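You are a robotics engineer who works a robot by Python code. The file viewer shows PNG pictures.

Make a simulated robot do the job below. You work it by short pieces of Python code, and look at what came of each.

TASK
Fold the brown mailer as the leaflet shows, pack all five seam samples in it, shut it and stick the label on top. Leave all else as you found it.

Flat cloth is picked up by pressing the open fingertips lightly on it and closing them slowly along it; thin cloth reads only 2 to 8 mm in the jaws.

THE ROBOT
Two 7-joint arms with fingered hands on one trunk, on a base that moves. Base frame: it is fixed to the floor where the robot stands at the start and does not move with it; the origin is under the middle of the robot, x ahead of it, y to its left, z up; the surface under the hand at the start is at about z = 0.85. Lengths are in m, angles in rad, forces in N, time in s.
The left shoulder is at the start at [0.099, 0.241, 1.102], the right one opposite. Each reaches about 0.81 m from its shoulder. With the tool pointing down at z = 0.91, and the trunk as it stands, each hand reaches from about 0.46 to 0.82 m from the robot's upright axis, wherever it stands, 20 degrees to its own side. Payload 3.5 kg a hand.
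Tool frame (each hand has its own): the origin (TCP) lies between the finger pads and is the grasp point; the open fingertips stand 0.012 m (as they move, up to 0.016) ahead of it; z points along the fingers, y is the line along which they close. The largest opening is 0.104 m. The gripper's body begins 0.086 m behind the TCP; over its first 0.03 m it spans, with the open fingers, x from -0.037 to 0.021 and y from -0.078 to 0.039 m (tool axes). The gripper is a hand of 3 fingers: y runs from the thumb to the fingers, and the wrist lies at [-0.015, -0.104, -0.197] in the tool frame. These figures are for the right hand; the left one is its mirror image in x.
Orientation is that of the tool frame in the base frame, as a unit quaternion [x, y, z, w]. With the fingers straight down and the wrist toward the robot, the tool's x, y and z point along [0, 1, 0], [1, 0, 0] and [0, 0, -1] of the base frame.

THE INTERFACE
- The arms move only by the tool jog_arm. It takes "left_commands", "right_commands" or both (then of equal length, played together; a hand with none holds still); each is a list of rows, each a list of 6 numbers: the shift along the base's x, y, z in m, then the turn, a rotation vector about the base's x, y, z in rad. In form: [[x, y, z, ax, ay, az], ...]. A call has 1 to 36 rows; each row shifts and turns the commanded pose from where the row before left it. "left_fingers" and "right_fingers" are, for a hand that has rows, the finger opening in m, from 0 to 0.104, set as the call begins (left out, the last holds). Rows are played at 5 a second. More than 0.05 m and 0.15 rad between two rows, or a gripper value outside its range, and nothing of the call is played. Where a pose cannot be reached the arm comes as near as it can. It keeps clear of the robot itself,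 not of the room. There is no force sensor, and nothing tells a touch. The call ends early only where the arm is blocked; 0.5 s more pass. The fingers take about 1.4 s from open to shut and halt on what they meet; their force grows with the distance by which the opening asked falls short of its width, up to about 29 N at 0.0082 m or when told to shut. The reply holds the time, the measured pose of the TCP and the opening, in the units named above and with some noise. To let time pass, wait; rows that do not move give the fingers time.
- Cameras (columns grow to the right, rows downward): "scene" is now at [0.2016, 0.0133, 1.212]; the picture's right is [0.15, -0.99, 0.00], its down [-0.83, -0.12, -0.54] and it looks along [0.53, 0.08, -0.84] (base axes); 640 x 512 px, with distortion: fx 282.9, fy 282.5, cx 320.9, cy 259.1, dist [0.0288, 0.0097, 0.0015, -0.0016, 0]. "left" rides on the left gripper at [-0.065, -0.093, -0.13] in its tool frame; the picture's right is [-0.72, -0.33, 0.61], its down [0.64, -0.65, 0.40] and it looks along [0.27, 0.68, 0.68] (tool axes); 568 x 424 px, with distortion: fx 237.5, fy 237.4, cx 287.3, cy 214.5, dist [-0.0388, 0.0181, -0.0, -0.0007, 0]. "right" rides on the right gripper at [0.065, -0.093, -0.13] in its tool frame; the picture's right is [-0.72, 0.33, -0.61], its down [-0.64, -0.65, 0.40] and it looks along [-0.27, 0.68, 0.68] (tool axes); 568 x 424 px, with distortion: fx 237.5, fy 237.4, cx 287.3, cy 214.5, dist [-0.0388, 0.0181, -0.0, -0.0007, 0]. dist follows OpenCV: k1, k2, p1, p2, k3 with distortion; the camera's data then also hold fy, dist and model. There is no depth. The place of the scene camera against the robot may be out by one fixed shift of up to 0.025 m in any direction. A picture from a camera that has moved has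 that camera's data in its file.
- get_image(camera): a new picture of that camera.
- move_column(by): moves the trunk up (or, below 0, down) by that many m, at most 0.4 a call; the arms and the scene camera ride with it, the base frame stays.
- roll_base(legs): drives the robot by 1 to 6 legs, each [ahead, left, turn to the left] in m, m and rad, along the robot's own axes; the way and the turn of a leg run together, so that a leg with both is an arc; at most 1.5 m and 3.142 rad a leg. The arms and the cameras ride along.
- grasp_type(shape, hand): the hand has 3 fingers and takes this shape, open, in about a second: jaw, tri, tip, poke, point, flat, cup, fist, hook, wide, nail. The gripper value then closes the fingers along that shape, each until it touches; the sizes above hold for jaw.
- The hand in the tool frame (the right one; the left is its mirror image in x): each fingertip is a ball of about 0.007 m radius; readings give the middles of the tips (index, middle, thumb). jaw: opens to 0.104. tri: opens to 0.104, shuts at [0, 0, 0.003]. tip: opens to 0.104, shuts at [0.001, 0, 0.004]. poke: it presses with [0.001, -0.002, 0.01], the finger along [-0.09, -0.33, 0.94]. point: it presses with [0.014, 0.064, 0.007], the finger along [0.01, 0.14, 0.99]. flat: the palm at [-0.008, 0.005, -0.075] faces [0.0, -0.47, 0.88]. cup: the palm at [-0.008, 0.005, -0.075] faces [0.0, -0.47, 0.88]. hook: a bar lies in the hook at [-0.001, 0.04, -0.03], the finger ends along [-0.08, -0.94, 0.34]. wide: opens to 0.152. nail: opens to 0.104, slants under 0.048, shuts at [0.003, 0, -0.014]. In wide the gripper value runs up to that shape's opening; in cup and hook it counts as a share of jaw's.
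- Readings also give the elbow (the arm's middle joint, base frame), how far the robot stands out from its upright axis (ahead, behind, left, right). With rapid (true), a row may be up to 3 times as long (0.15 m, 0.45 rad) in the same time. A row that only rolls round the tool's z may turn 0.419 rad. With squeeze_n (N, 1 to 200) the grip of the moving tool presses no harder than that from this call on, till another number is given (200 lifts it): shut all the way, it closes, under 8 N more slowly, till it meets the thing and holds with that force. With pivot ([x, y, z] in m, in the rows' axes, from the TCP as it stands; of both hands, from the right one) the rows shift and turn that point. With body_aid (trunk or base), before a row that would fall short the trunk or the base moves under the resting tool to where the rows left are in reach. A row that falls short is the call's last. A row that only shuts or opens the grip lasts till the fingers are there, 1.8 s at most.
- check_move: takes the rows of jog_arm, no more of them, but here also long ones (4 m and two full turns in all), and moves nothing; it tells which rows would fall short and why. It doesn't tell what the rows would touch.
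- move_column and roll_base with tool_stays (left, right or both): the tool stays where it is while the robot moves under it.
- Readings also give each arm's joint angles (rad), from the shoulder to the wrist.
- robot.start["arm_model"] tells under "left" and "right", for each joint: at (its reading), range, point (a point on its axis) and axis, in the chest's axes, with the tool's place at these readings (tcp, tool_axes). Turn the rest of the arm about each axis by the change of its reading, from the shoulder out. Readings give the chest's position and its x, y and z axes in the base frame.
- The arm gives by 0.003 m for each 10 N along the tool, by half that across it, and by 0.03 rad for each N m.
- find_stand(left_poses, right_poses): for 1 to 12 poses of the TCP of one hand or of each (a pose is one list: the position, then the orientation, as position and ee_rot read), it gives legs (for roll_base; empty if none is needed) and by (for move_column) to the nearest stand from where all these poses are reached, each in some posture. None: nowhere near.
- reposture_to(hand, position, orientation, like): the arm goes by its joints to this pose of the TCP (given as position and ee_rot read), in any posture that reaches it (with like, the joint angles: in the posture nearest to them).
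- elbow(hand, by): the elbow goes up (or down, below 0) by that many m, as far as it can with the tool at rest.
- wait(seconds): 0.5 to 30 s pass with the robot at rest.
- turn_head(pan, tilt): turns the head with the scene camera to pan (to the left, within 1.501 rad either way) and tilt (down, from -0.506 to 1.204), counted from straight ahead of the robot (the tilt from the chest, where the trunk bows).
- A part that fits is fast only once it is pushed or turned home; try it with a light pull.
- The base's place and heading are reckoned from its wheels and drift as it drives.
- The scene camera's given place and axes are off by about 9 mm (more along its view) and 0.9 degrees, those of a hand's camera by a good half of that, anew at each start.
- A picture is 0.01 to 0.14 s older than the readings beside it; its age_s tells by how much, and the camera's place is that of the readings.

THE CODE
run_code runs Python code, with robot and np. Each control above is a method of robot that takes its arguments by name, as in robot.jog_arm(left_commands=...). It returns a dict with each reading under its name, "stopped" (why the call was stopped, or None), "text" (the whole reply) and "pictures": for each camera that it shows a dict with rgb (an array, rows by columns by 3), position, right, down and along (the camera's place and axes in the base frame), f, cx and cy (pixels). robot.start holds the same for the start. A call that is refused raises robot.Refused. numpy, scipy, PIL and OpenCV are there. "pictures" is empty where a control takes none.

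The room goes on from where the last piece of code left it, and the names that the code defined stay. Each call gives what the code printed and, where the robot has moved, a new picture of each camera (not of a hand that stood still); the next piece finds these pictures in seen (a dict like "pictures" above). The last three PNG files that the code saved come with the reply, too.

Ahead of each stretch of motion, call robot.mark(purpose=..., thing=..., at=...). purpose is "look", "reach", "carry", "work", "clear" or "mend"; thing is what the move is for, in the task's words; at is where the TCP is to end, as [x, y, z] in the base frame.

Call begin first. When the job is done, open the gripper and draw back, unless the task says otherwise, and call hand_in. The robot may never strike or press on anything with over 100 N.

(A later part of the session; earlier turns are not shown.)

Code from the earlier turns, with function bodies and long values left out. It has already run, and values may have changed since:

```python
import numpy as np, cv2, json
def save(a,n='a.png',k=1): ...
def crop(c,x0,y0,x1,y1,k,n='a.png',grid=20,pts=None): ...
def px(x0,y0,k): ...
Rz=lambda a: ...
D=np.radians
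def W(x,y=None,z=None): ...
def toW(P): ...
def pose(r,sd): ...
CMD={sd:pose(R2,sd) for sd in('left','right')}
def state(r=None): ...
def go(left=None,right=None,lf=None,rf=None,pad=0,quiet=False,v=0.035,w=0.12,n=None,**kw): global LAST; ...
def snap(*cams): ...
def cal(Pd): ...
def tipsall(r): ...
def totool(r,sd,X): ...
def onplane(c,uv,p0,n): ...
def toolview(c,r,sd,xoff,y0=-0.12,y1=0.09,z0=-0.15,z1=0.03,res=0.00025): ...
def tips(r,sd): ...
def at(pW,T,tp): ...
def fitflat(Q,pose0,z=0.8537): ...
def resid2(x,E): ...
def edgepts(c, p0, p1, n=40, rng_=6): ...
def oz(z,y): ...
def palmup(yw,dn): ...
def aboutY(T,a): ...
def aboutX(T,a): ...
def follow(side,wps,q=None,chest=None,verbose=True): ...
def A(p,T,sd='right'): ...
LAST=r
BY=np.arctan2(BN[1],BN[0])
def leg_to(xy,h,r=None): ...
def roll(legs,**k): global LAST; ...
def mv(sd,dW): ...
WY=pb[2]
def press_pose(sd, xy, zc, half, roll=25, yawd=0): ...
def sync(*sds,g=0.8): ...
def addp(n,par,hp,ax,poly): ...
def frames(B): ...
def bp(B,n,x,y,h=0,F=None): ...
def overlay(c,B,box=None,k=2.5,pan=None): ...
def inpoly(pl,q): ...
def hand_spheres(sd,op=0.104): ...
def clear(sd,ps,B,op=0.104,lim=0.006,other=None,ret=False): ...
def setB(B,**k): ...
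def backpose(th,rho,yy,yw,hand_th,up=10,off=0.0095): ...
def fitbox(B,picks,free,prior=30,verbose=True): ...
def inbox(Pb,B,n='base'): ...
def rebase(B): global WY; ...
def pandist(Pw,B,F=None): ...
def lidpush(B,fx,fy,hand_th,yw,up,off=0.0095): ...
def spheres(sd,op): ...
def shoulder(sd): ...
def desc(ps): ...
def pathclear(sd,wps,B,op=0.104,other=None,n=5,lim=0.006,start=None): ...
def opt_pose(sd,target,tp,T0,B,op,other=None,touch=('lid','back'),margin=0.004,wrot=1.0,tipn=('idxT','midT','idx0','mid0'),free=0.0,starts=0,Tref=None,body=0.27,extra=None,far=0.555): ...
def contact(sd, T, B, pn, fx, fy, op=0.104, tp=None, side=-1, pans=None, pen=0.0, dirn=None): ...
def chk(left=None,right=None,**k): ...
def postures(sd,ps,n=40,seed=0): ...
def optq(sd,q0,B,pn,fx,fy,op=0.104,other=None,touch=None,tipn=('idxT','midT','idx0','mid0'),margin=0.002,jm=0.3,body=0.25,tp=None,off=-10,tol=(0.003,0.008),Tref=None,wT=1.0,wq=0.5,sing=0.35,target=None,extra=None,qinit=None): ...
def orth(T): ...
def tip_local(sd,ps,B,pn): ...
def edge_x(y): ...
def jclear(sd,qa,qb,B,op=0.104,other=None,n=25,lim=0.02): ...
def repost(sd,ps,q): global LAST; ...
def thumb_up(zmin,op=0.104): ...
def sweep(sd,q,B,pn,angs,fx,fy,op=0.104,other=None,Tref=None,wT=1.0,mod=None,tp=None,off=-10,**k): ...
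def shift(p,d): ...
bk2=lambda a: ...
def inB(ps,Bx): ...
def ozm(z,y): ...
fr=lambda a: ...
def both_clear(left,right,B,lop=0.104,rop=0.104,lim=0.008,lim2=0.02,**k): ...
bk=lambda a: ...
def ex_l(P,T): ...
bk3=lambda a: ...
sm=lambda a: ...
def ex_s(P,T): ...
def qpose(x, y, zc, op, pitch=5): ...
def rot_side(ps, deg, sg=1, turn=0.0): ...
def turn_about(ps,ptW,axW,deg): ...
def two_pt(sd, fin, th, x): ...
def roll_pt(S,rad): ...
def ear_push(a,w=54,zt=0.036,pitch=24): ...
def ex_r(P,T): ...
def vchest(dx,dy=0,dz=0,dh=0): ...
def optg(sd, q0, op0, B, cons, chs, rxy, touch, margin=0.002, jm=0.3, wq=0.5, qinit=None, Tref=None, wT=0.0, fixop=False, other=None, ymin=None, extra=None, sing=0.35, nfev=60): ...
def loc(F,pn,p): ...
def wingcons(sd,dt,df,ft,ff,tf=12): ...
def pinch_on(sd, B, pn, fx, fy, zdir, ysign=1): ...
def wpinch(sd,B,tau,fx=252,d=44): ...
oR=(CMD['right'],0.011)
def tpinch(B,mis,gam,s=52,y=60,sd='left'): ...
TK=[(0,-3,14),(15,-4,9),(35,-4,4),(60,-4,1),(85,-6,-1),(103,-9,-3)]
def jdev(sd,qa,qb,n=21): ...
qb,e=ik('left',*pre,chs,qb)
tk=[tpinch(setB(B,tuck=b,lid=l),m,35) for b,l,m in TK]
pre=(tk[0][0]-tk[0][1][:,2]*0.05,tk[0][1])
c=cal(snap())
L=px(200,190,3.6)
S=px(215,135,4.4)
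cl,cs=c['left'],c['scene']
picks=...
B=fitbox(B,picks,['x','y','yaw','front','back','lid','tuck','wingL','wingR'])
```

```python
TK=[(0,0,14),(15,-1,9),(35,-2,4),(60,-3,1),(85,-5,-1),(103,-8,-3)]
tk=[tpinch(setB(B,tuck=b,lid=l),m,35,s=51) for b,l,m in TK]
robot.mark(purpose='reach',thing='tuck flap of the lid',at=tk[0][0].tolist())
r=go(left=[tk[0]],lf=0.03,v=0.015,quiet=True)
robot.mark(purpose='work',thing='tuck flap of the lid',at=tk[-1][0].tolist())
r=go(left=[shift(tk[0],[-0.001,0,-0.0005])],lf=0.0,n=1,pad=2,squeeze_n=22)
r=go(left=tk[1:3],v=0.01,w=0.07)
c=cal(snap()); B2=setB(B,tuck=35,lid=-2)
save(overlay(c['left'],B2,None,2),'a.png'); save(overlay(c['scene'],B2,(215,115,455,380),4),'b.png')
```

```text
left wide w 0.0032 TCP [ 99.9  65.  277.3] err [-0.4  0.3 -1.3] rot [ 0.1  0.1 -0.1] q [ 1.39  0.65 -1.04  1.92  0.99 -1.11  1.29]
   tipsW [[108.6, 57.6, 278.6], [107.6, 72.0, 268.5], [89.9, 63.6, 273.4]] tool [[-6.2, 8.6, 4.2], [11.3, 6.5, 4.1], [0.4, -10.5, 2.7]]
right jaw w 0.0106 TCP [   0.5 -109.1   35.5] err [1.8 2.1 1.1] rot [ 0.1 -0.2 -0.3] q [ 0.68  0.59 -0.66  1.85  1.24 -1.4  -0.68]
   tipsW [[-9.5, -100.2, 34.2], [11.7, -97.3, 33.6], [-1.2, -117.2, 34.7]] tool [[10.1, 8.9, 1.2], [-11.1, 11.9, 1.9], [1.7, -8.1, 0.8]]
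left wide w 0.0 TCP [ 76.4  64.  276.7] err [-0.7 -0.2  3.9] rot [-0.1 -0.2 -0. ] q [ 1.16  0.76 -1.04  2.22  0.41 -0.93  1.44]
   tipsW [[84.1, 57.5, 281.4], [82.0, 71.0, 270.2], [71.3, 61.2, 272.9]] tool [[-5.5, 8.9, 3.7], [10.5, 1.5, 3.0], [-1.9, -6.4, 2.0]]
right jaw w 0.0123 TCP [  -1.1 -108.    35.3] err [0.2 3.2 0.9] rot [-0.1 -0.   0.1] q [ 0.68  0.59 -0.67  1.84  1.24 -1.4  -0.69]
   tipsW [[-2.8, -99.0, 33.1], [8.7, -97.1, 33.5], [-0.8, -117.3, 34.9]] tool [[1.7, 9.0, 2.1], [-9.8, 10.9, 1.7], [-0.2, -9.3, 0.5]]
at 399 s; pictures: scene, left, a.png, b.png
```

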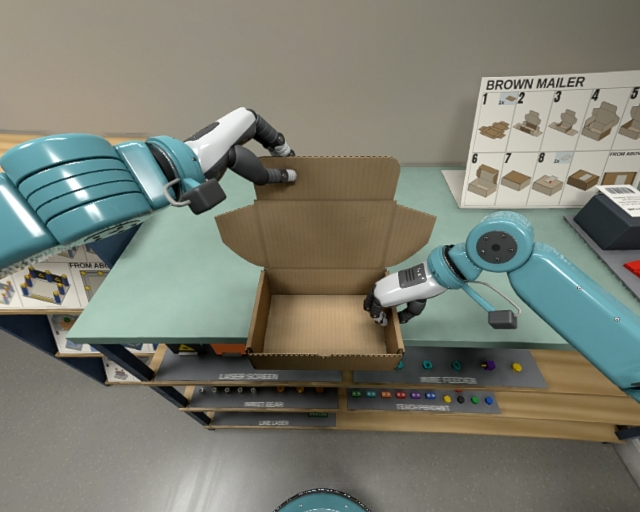

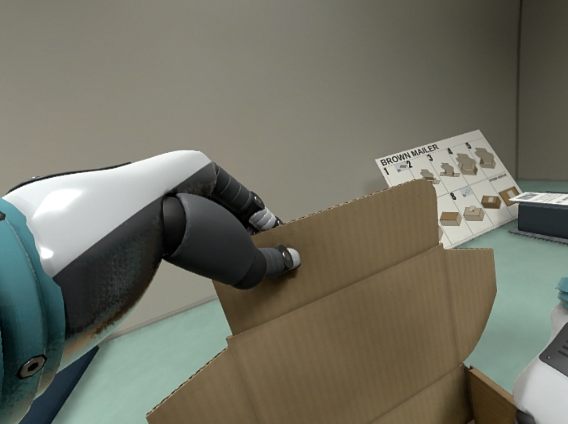

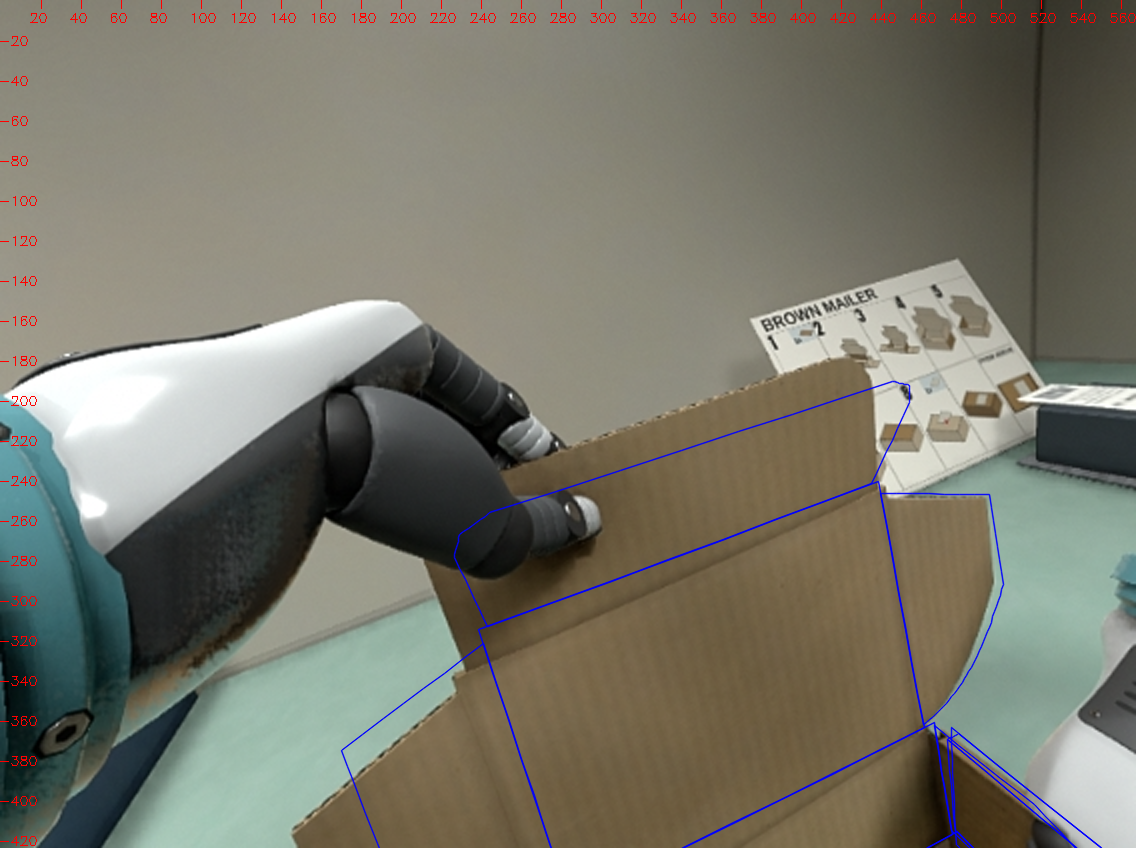

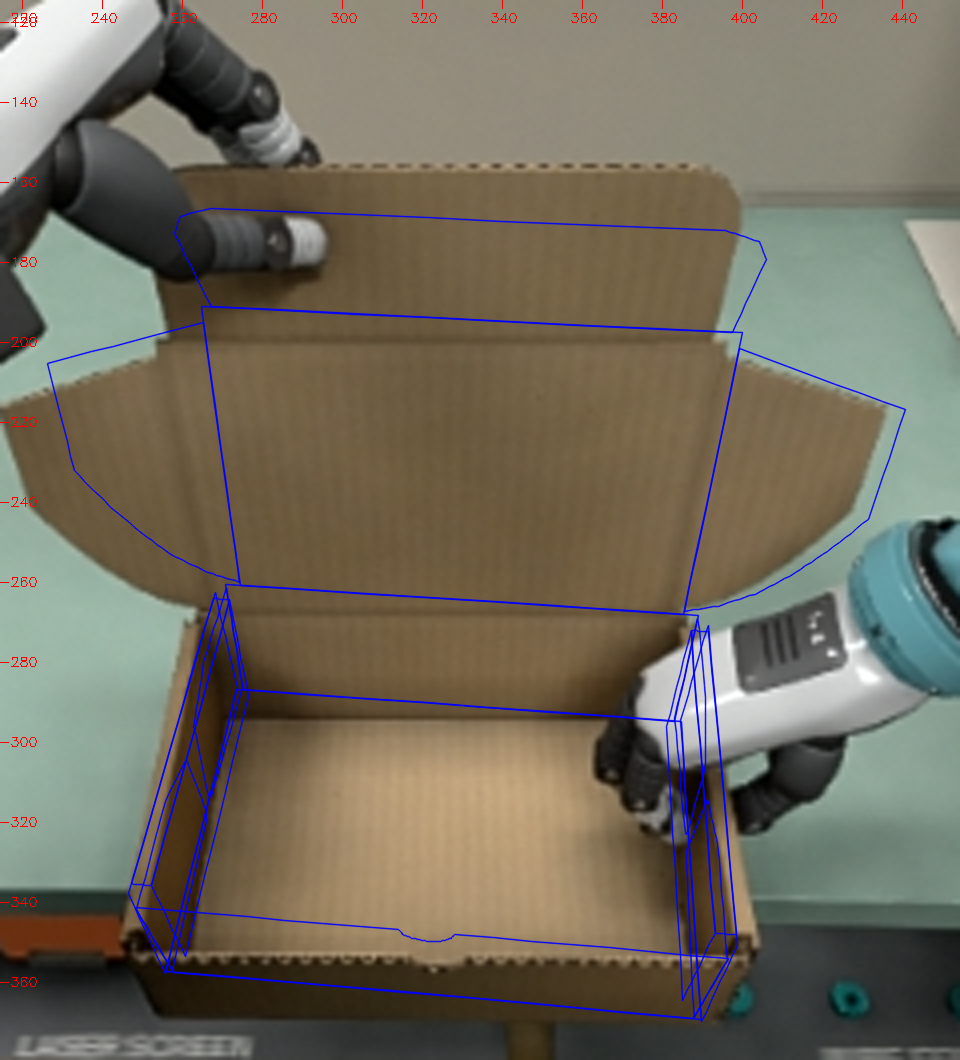

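```python
crop(c['left'],130,160,540,424,3,'a.png',grid=10); crop(c['scene'],205,135,455,380,4.4,'b.png',grid=10)
```

```text
at 399 s; pictures: a.png, b.png
```

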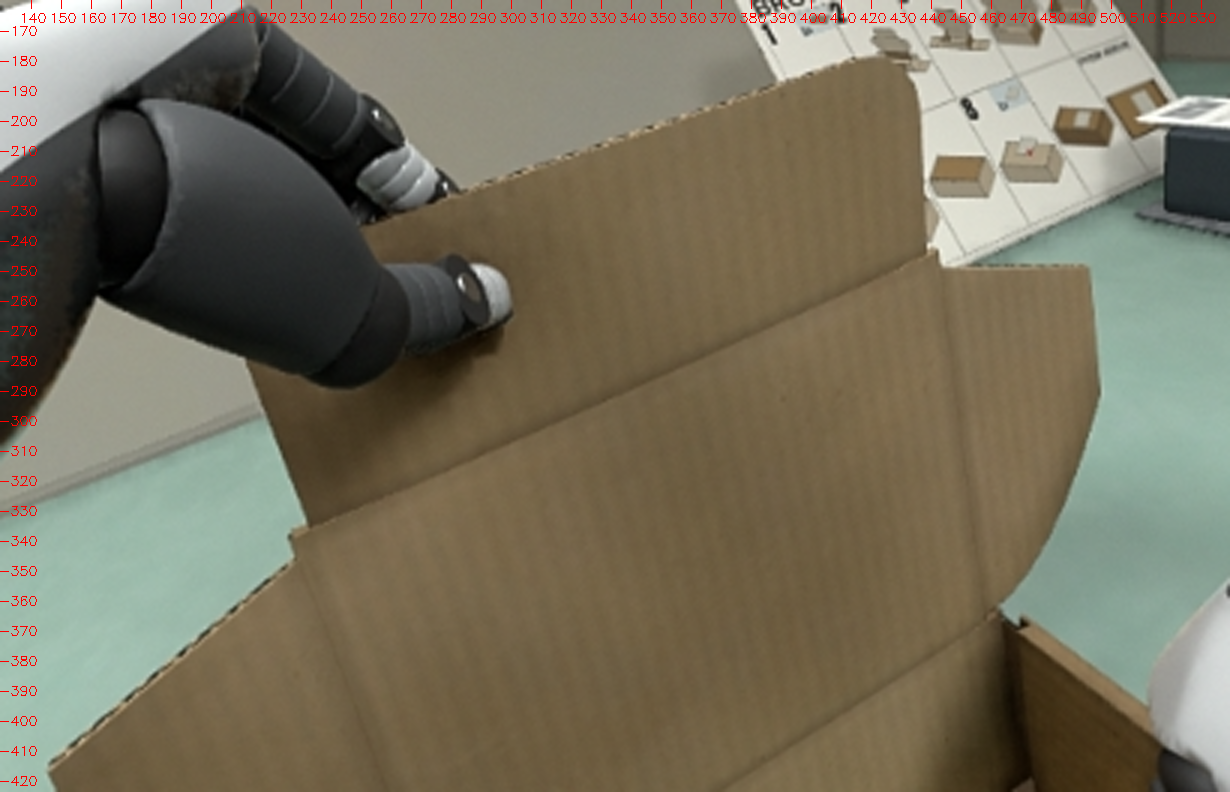

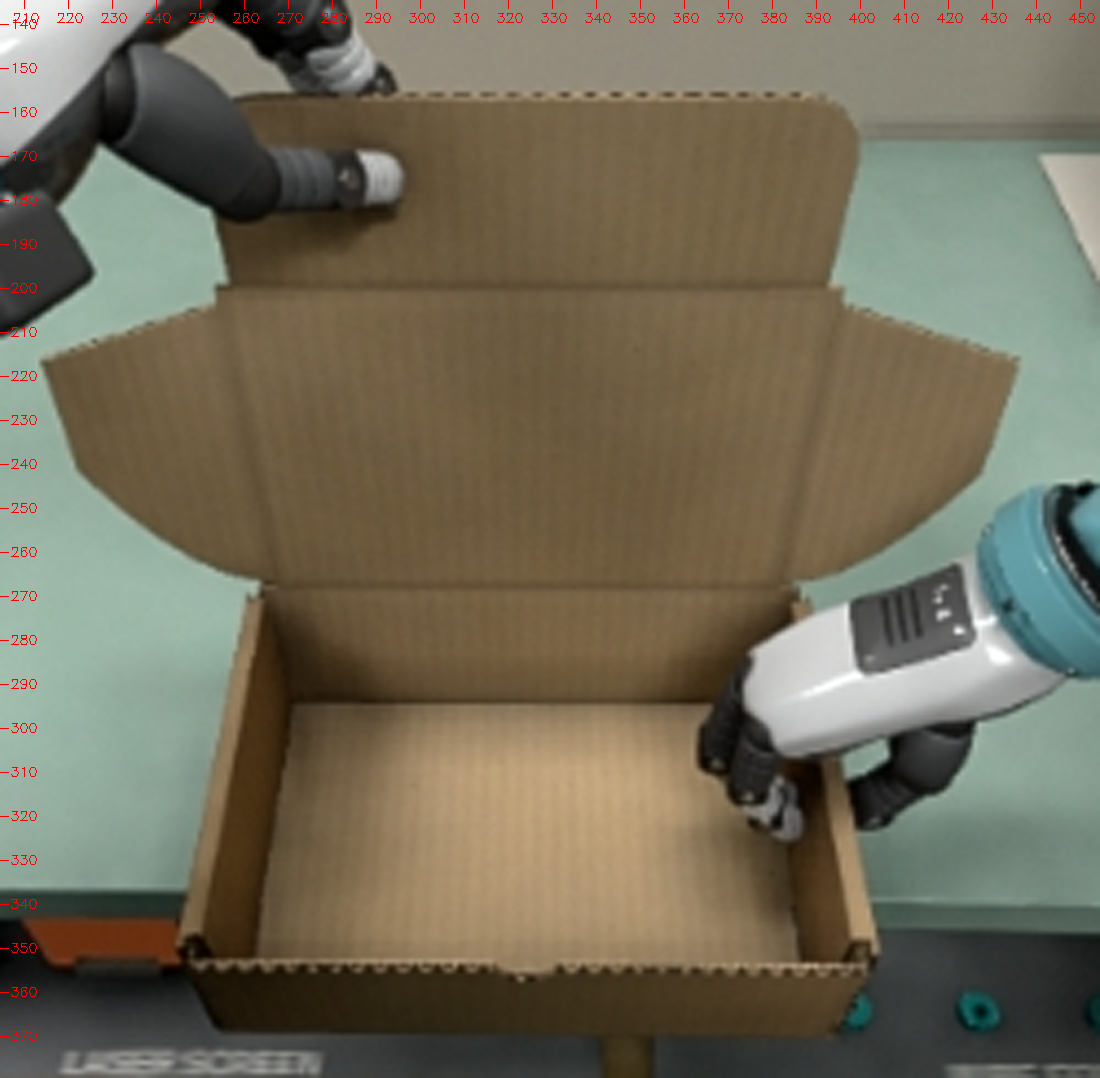

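```python
L=px(130,160,3); S=px(205,135,4.4); cl,cs=c['left'],c['scene']
picks=[(cl,'wingL',271,175.5,L(50,770)),(cl,'wingR',271,-175.5,L(1089,267)),(cl,'wingR',216,-175.5,L(1101,393)),(cl,'lid',301,107.5,L(291,534)),(cl,'lid',301,-107.5,L(937,251)),
(cl,'tuck',373,-85,L(866,60)),(cl,'lid',153,-107.5,L(998,612)),
(cs,'wingL',271,175.5,S(42,362)),(cs,'wingL',216,175.5,S(78,470)),(cs,'wingR',271,-175.5,S(1018,359)),(cs,'wingR',216,-175.5,S(982,472)),(cs,'lid',301,107.5,S(217,287)),(cs,'lid',301,-107.5,S(841,288)),
(cs,'base',74.5,108,S(291,702)),(cs,'front',-153,113,S(188,967)),(cs,'front',-153,-113,S(868,972)),(cs,'tuck',373,-85,S(812,96)),(cs,'front',-143,0,S(524,978))]
B=fitbox(B,picks,['x','y','yaw','front','back','lid','tuck'])
print(loc(frames(B),'tuck',toW(pose(LAST,'left')[0])), loc(frames(B),'tuck',toW(CMD['left'][0])), np.degrees(WY-BY)+B['yaw'])
```

```text
{'x': -8.1, 'y': 3.2, 'yaw': 5.8, 'front': 82.4, 'back': 86.8, 'lid': -1.7, 'tuck': 5.6} res [[1.2, -0.9], [-1.4, 0.4], [-0.6, 2.9], [1.3, 1.4], [-1.2, 1.1], [-0.5, 0.0], [-3.6, 3.4], [1.0, -0.1], [1.4, 1.5], [0.3, 1.3], [-0.5, 1.9], [0.6, 0.9], [0.4, 0.8], [2.2, -0.4], [1.7, 0.2], [-1.3, 0.3], [0.5, 0.5], [0.9, -0.1]]
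[351.175   51.8536   1.803 ] [347.2687  51.9311   1.1277] 0.21017864700661448
at 399 s; pictures: none, as the robot has not moved
```

```python
B=rebase(B)
print(desc(CMD['left']))
TK=[(28,-6,28),(45,-6,18),(65,-6,6),(85,-8,0),(103,-11,-3)]
tk=[tpinch(setB(B,tuck=b,lid=l),m,28,s=50,y=52) for b,l,m in TK]
for (b,l,m),p in zip(TK,tk): print(b,desc(p),clear('left',p,setB(B,tuck=b,lid=l),0.003,0.02,other=oR))
chk(left=tk,v=0.015,w=0.1)
robot.mark(purpose='work',thing='tuck flap of the lid',at=tk[-1][0].tolist())
r=go(left=tk[:1],v=0.01,w=0.08)
c=cal(snap()); B2=setB(B,tuck=28,lid=-6)
save(overlay(c['left'],B2,None,2),'a.png'); save(overlay(c['scene'],B2,(205,115,455,380),4),'b.png')
```

```text
('P', [91.0, 52.0, 273.0], 'z', [0.37, -0.61, -0.7], 'y', [0.85, -0.07, 0.52])
28 ('P', [86.0, 52.0, 274.0], 'z', [0.64, -0.47, -0.6], 'y', [0.68, 0.0, 0.73]) [('tuck', 'idx1', -2.5)]
45 ('P', [73.0, 52.0, 267.0], 'z', [0.71, -0.47, -0.52], 'y', [0.59, 0.0, 0.81]) [('tuck', 'idxT', -1.6)]
65 ('P', [60.0, 52.0, 254.0], 'z', [0.78, -0.47, -0.42], 'y', [0.47, 0.0, 0.88]) [('tuck', 'idxT', -0.8)]
85 ('P', [59.0, 52.0, 239.0], 'z', [0.85, -0.47, -0.25], 'y', [0.28, 0.0, 0.96]) [('tuck', 'idxT', -0.5)]
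103 ('P', [64.0, 52.0, 224.0], 'z', [0.88, -0.47, -0.06], 'y', [0.07, 0.0, 1.0]) [('tuck', 'midT', -0.8)]
every row is in reach
left wide w 0.0007 TCP [ 84.3  50.6 276.6] err [-1.7 -1.3  2.5] rot [-0.4  0.6 -0.5] q [ 1.03  0.68 -1.09  2.32 -0.12 -1.11  1.49]
   tipsW [[89.7, 43.0, 280.4], [91.5, 54.6, 273.9], [79.6, 47.0, 272.1]] tool [[-6.0, 6.5, 4.7], [6.9, 3.1, 4.3], [-3.3, -6.5, 1.5]]
right jaw w 0.0124 TCP [  -3.4 -113.4   35.2] err [1.5 1.1 0.8] rot [-0.2 -0.2 -0. ] q [ 0.68  0.59 -0.67  1.84  1.24 -1.4  -0.69]
   tipsW [[-4.1, -104.3, 33.0], [7.5, -103.6, 33.4], [-4.1, -122.7, 34.8]] tool [[1.7, 9.0, 2.1], [-9.8, 10.9, 1.7], [-0.2, -9.3, 0.5]]
at 401 s; pictures: scene, left, a.png, b.png
```

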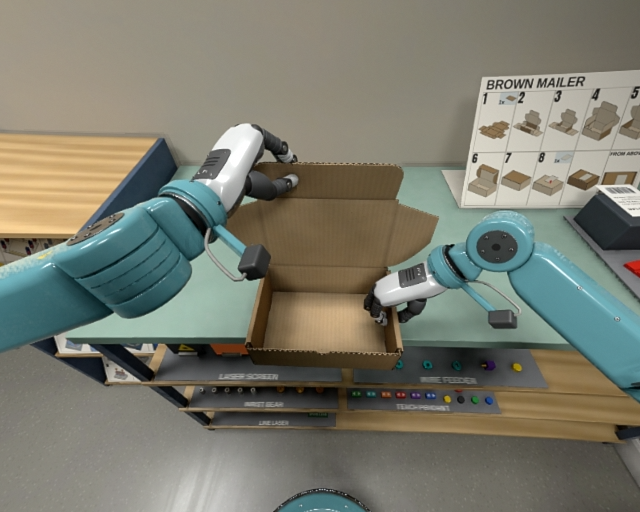

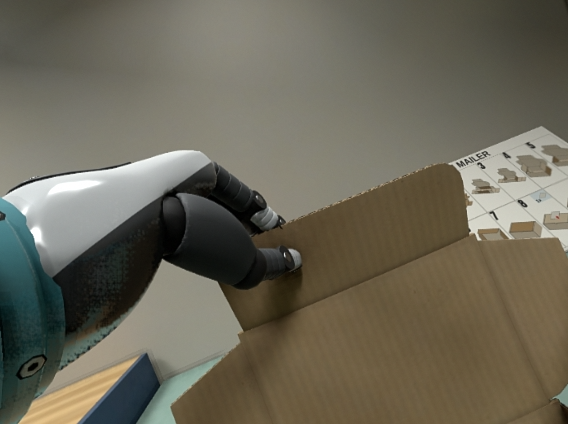

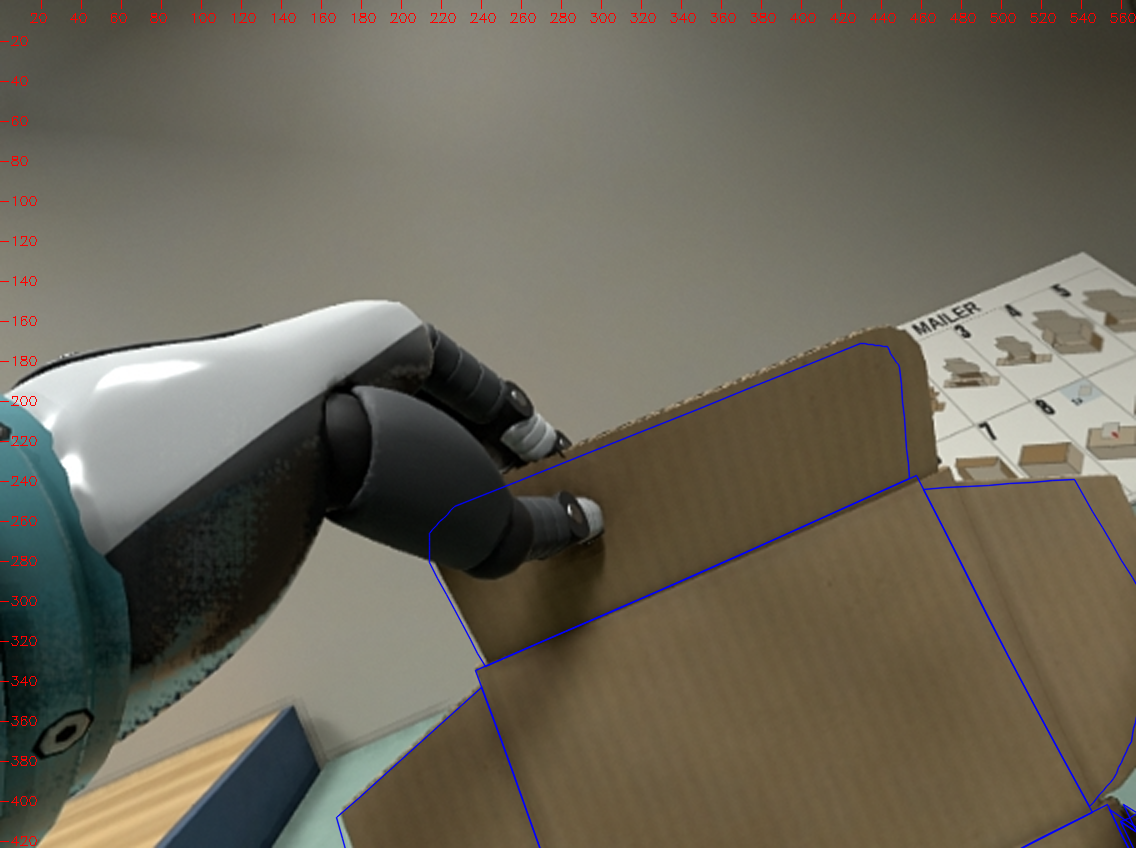

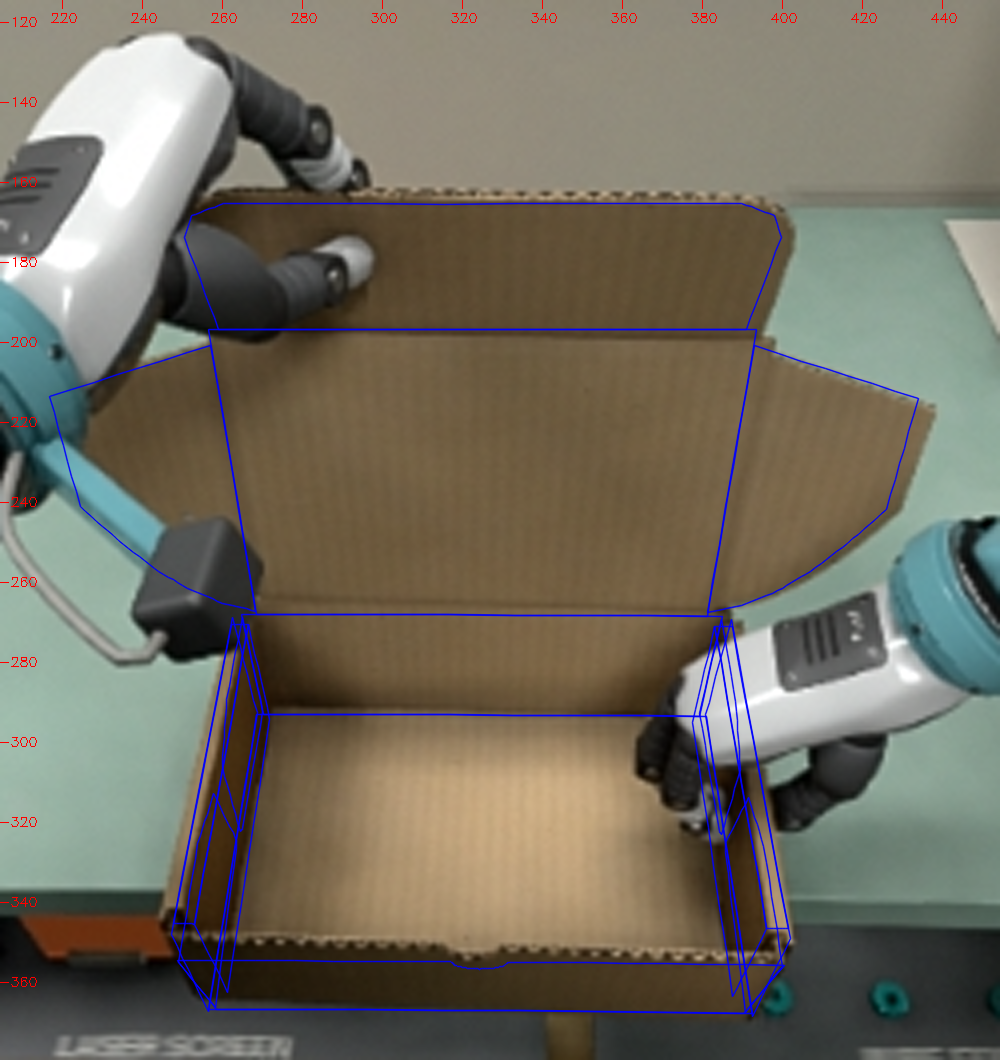

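```python
tk=[shift(p,[0.002,0,0]) for p in tk]
r=go(left=tk[1:3],v=0.008,w=0.07)
c=cal(snap()); B2=setB(B,tuck=65,lid=-6)
save(overlay(c['left'],B2,None,2),'a.png'); save(overlay(c['scene'],B2,(205,115,455,380),4),'b.png')
```

```text
left wide w 0.0003 TCP [ 59.7  51.5 260.2] err [-2.7 -0.3  5.8] rot [-0.2 -0.6 -0.4] q [ 0.8   0.7  -1.16  2.32 -0.7  -0.97  1.62]
   tipsW [[61.6, 44.6, 265.5], [69.4, 59.1, 260.9], [58.3, 50.5, 254.4]] tool [[-6.4, 5.6, 2.6], [10.7, 5.1, 3.7], [-0.2, -5.8, 1.8]]
right jaw w 0.0122 TCP [  -3.5 -113.4   35.2] err [1.3 1.1 0.8] rot [-0.1 -0.2 -0.2] q [ 0.68  0.59 -0.67  1.84  1.24 -1.4  -0.69]
   tipsW [[-4.2, -104.3, 33.0], [7.7, -103.3, 33.7], [-3.6, -121.7, 34.2]] tool [[1.7, 9.0, 2.1], [-10.1, 11.2, 1.5], [-0.8, -8.3, 1.1]]
at 402 s; pictures: scene, left, a.png, b.png
```

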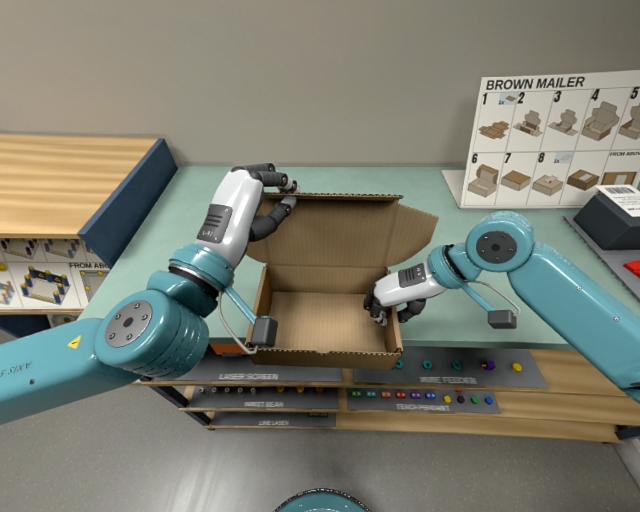

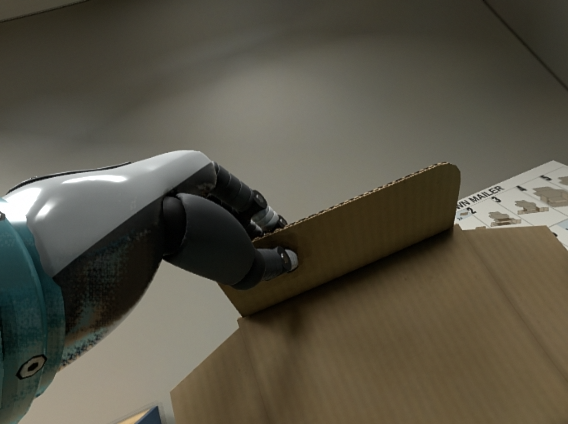

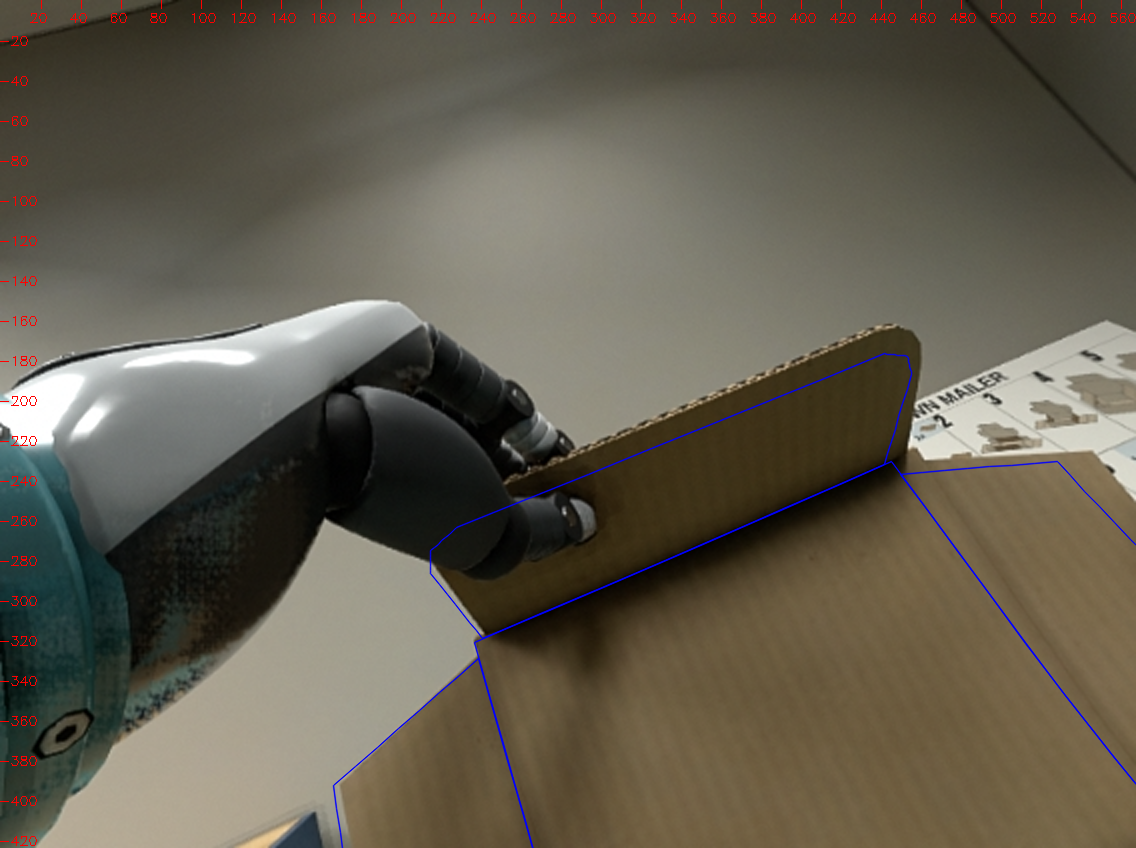

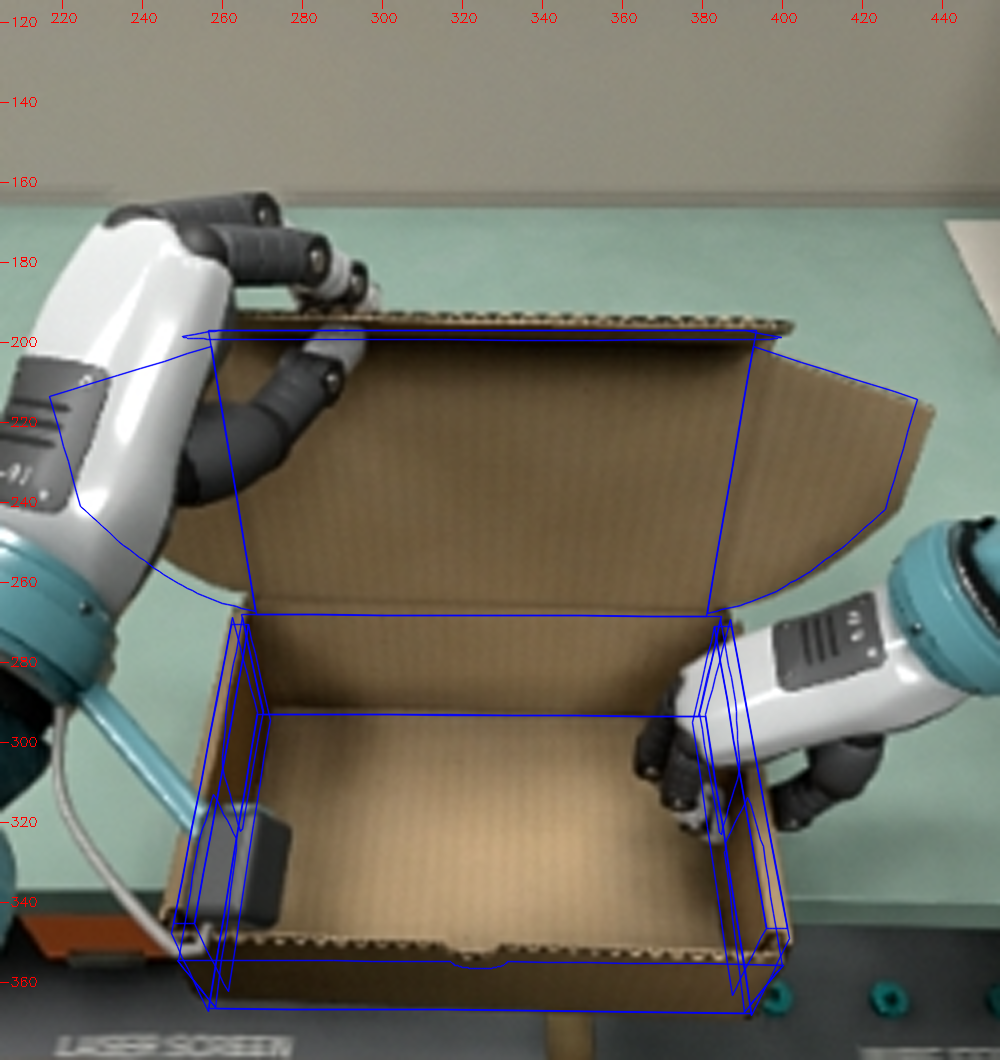

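```python
r=robot.wait(seconds=0.5); LAST=r; state()
```

```text
left wide w 0.0006 TCP [ 59.7  51.7 260. ] err [-2.7 -0.1  5.6] rot [-0.2 -0.5 -0.2] q [ 0.8   0.7  -1.16  2.32 -0.7  -0.97  1.62]
   tipsW [[61.6, 44.9, 265.3], [70.0, 58.6, 260.8], [58.3, 50.7, 254.2]] tool [[-6.4, 5.6, 2.6], [10.2, 5.5, 4.4], [-0.2, -5.8, 1.8]]
right jaw w 0.0122 TCP [  -3.4 -113.5   35.2] err [1.4 1.  0.8] rot [-0.1 -0.2 -0.2] q [ 0.68  0.59 -0.67  1.84  1.24 -1.4  -0.69]
   tipsW [[-4.2, -104.4, 33.0], [7.8, -103.4, 33.7], [-3.5, -121.8, 34.2]] tool [[1.7, 9.0, 2.1], [-10.1, 11.2, 1.5], [-0.8, -8.3, 1.1]]
at 402 s; pictures: scene
```

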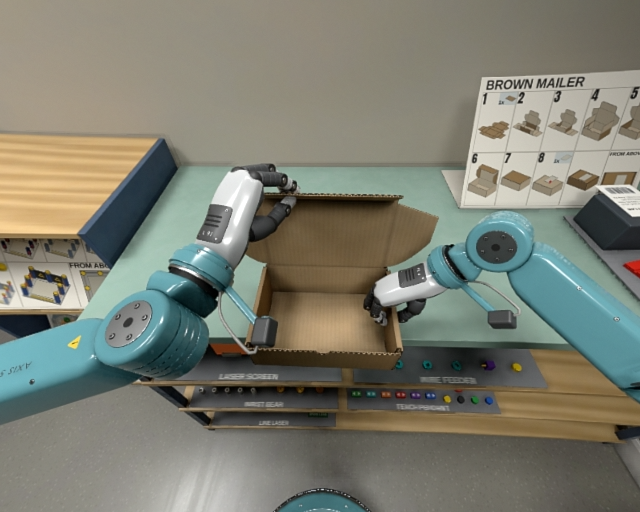

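```python
tend=shift(tpinch(setB(B,tuck=108,lid=-11),-6,28,s=50,y=52),[0.002,0,0])
print(desc(tend),clear('left',tend,setB(B,tuck=105,lid=-11),0.003,0.03,other=oR))
r=go(left=[tk[3],tend],v=0.008,w=0.07)
c=cal(snap()); B2=setB(B,tuck=103,lid=-11)
save(overlay(c['left'],B2,None,2),'a.png'); save(overlay(c['scene'],B2,(205,115,455,380),4),'b.png')
```

```text
('P', [66.0, 52.0, 219.0], 'z', [0.88, -0.47, -0.03], 'y', [0.04, -0.0, 1.0]) [('front', 'wrist', 14.3), ('tuck', 'midT', -3.5), ('earFL', 'wrist', 14.8), ('sideL', 'wrist', 12.9), ('stripL', 'wrist', 14.8), ('innerL', 'wrist', 21.3)]
left wide w 0.0006 TCP [ 65.6  51.  222.3] err [-0.6 -0.8  3. ] rot [ 0.  -0.4 -0.2] q [ 0.64  0.63 -1.21  1.94 -1.72 -0.91  2.23]
   tipsW [[64.2, 45.1, 226.0], [73.6, 57.6, 226.5], [67.3, 52.0, 214.6]] tool [[-5.9, 3.7, 1.4], [9.5, 4.4, 3.8], [1.8, -7.6, 1.2]]
right jaw w 0.0122 TCP [  -3.6 -113.4   35.2] err [1.2 1.1 0.8] rot [-0.1 -0.2 -0.2] q [ 0.68  0.59 -0.67  1.84  1.24 -1.4  -0.69]
   tipsW [[-4.3, -104.3, 33.0], [7.6, -103.4, 33.7], [-3.6, -121.8, 34.2]] tool [[1.7, 9.0, 2.1], [-10.1, 11.2, 1.5], [-0.8, -8.3, 1.1]]
at 405 s; pictures: scene, left, a.png, b.png
```

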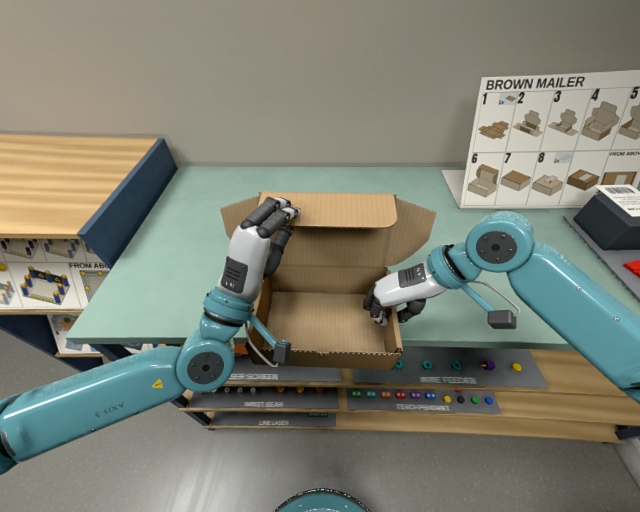

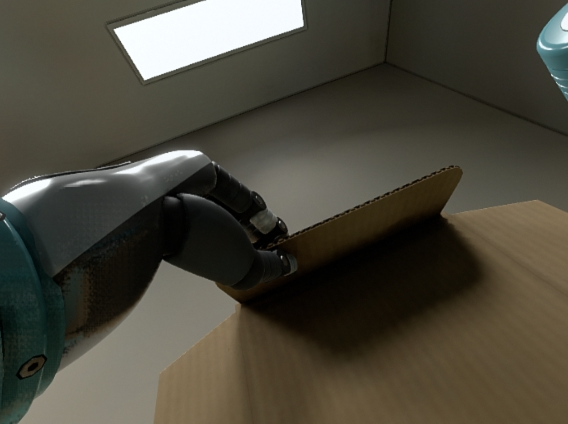

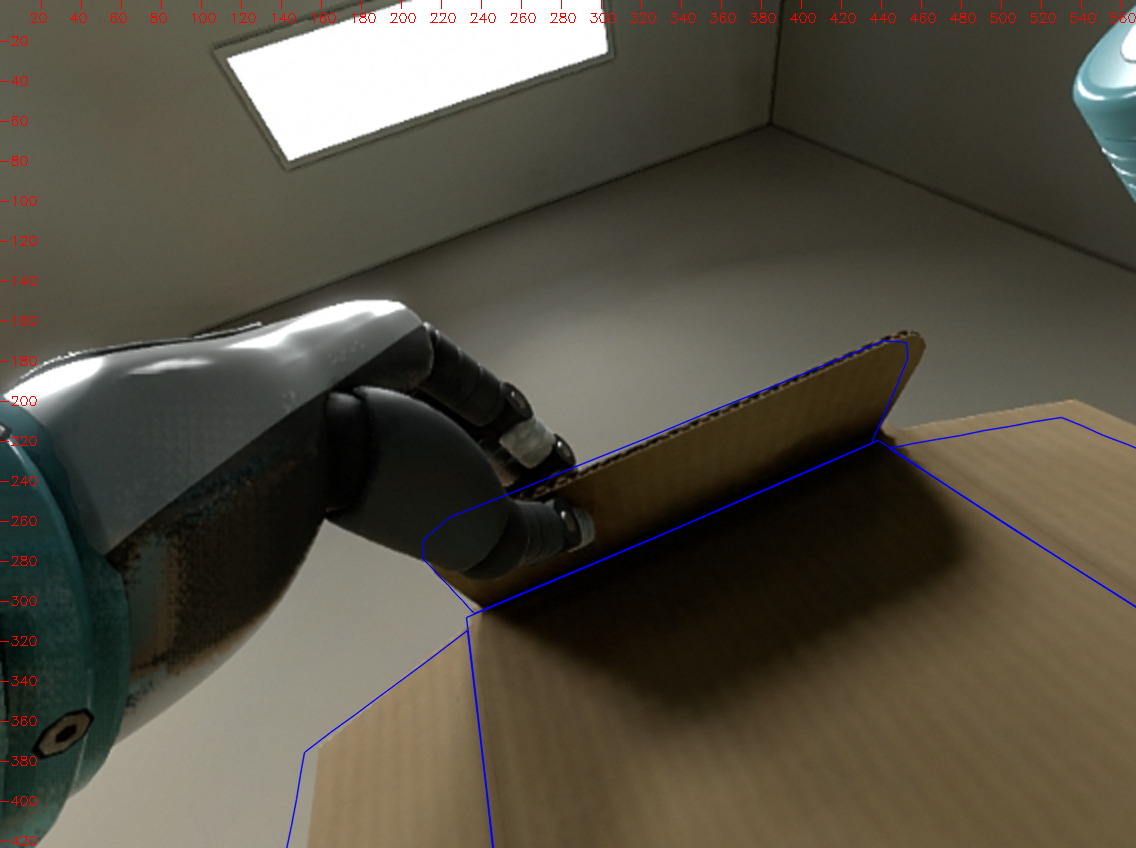

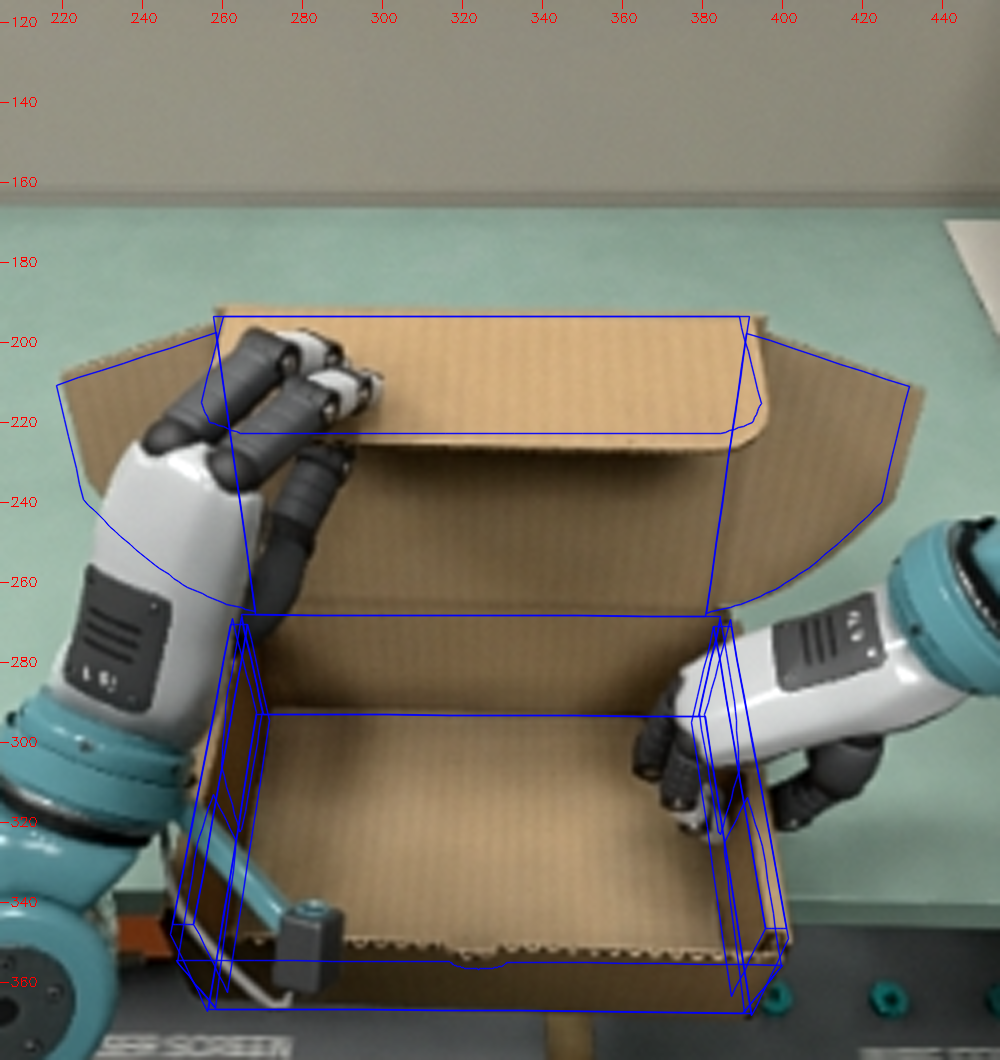

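```python
B=setB(B,x=3.0,yaw=-1.5,back=84,lid=-3,tuck=42,front=85)
pA=turn_about(shift(CMD['left'],[-0.006,0.004,0.03]),toW(shift(CMD['left'],[-0.006,0.004,0.03])[0]),[0,1,0],18)
pB=(W(np.array([0.012,0.105,0.255])),oz([0.6,-0.4,-0.69],[0.72,-0.1,0.68]))
pC=(W(np.array([0.01,0.112,0.17])),oz([0.15,-0.1,-0.98],[0.55,-0.82,0.15]))
Tl=Rz(D(-1.5))@oz([0,0,-1],[0,-1,0])
pD=(W(np.array([0.018,0.112,0.105])),Tl); pE=(W(np.array([0.022,0.112,0.038])),Tl)
print(desc(pA)); follow('left',[pA,pB,pC,pD,pE]); print(LAST['left_elbow'],toW(np.array(LAST['left_elbow'])))
pathclear('left',[pA,pB,pC,pD],B,0.08,other=oR,lim=0.012,n=4)
chk(left=[pA,pB,pC,pD],v=0.03,w=0.12)
```

```text
('P', [60.0, 56.0, 249.0], 'z', [0.83, -0.47, -0.3], 'y', [0.34, 0.0, 0.94])
[ 0.67  0.69 -1.11  2.25 -0.99 -0.85  1.73] 0.0 elbow [-0.23  0.42  0.17] wrist [-0.13  0.16  0.21]
[ 1.13  0.97 -1.26  2.51 -0.07 -1.08  1.57] 0.0266 elbow [-0.2   0.48  0.28] wrist [-0.15  0.21  0.31]
[ 1.76  0.96 -1.75  2.22  1.14 -0.71  0.46] 0.0187 elbow [-0.18  0.48  0.38] wrist [-0.06  0.23  0.35]
[ 1.65  0.74 -1.75  1.75  1.96 -0.86 -0.78] 0.0 elbow [-0.13  0.43  0.36] wrist [0.04 0.22 0.3 ]
[ 1.52  0.7  -1.79  1.65  1.92 -0.77 -0.88] 0.0001 elbow [-0.13  0.42  0.32] wrist [0.04 0.22 0.24]
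[0.4182, 0.6272, 1.0041] [-0.2304  0.4007  0.1531]
0.0 [('tuck', 'midT', 0.5)]
0.2 [('tuck', 'midT', -4.9)]
0.5 [('tuck', 'mid0', -6.5)]
0.8 [('tuck', 'idxT', -5.6)]
1.0 [('tuck', 'idxT', 1.1)]
1.2 [('tuck', 'midT', -3.1)]
1.5 [('tuck', 'midT', -0.5)]
1.8 [('tuck', 'midT', 10.3)]
left hand would fall short: row 6, 7 (row 6: joint 4 at its end (1 is at the shoulder); short by 0.007 m and 0.052 rad; another posture of the arm reaches the last pose; with body_aid the robot looks for a place from which the rows are in reach)
left fingertips at the last pose, as now bent (base frame): [[0.518, 0.261, 0.955], [0.531, 0.253, 0.953], [0.531, 0.268, 0.955]]
at 405 s; pictures: scene
```

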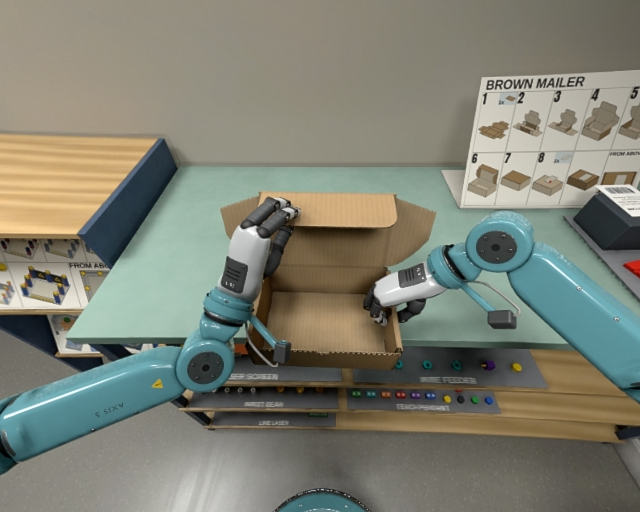

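```python
pA=turn_about(shift(CMD['left'],[-0.002,0.008,0.034]),toW(shift(CMD['left'],[-0.002,0.008,0.034])[0]),[0,1,0],20)
pB=(W(np.array([0.05,0.135,0.255])),oz([0.55,-0.45,-0.7],[0.65,-0.25,0.7]))
pC=(W(np.array([0.025,0.135,0.19])),oz([0.12,-0.2,-0.97],[0.42,-0.88,0.22]))
follow('left',[pA,pB,pC,pD,pE])
pathclear('left',[pA,pB,pC,pD],B,0.085,other=oR,lim=0.015,n=4)
chk(left=[pA,pB,pC,pD],v=0.03,w=0.12)
```

```text
[ 0.7   0.7  -1.1   2.27 -0.9  -0.86  1.7 ] 0.0 elbow [-0.23  0.42  0.17] wrist [-0.13  0.17  0.22]
[ 1.1   1.16 -1.15  2.43  0.09 -0.7   1.42] 0.0 elbow [-0.24  0.51  0.3 ] wrist [-0.12  0.26  0.32]
[ 1.77  1.04 -1.73  2.08  1.67 -0.6  -0.16] 0.0001 elbow [-0.2   0.5   0.38] wrist [-0.03  0.27  0.36]
[ 1.63  0.75 -1.73  1.75  1.94 -0.88 -0.78] 0.0 elbow [-0.13  0.43  0.35] wrist [0.04 0.22 0.3 ]
[ 1.5   0.7  -1.76  1.65  1.9  -0.79 -0.88] 0.0001 elbow [-0.13  0.42  0.32] wrist [0.04 0.22 0.24]
0.0 [('tuck', 'midT', -1.0), ('sideL', 'wrist', 14.7)]
0.2 [('tuck', 'midT', -7.0)]
0.5 [('tuck', 'idxT', -6.3)]
0.8 [('tuck', 'idxT', 1.2)]
1.0 [('tuck', 'idxT', 8.9)]
1.2 [('tuck', 'idxT', 7.2)]
1.5 [('tuck', 'idxT', 5.0)]
1.8 [('tuck', 'idxT', 5.4)]
2.0 [('tuck', 'idxT', 14.4)]
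2.2 [('tuck', 'idxT', 5.1)]
2.5 [('tuck', 'mid1', 13.3)]
every row is in reach
at 405 s; pictures: scene
```

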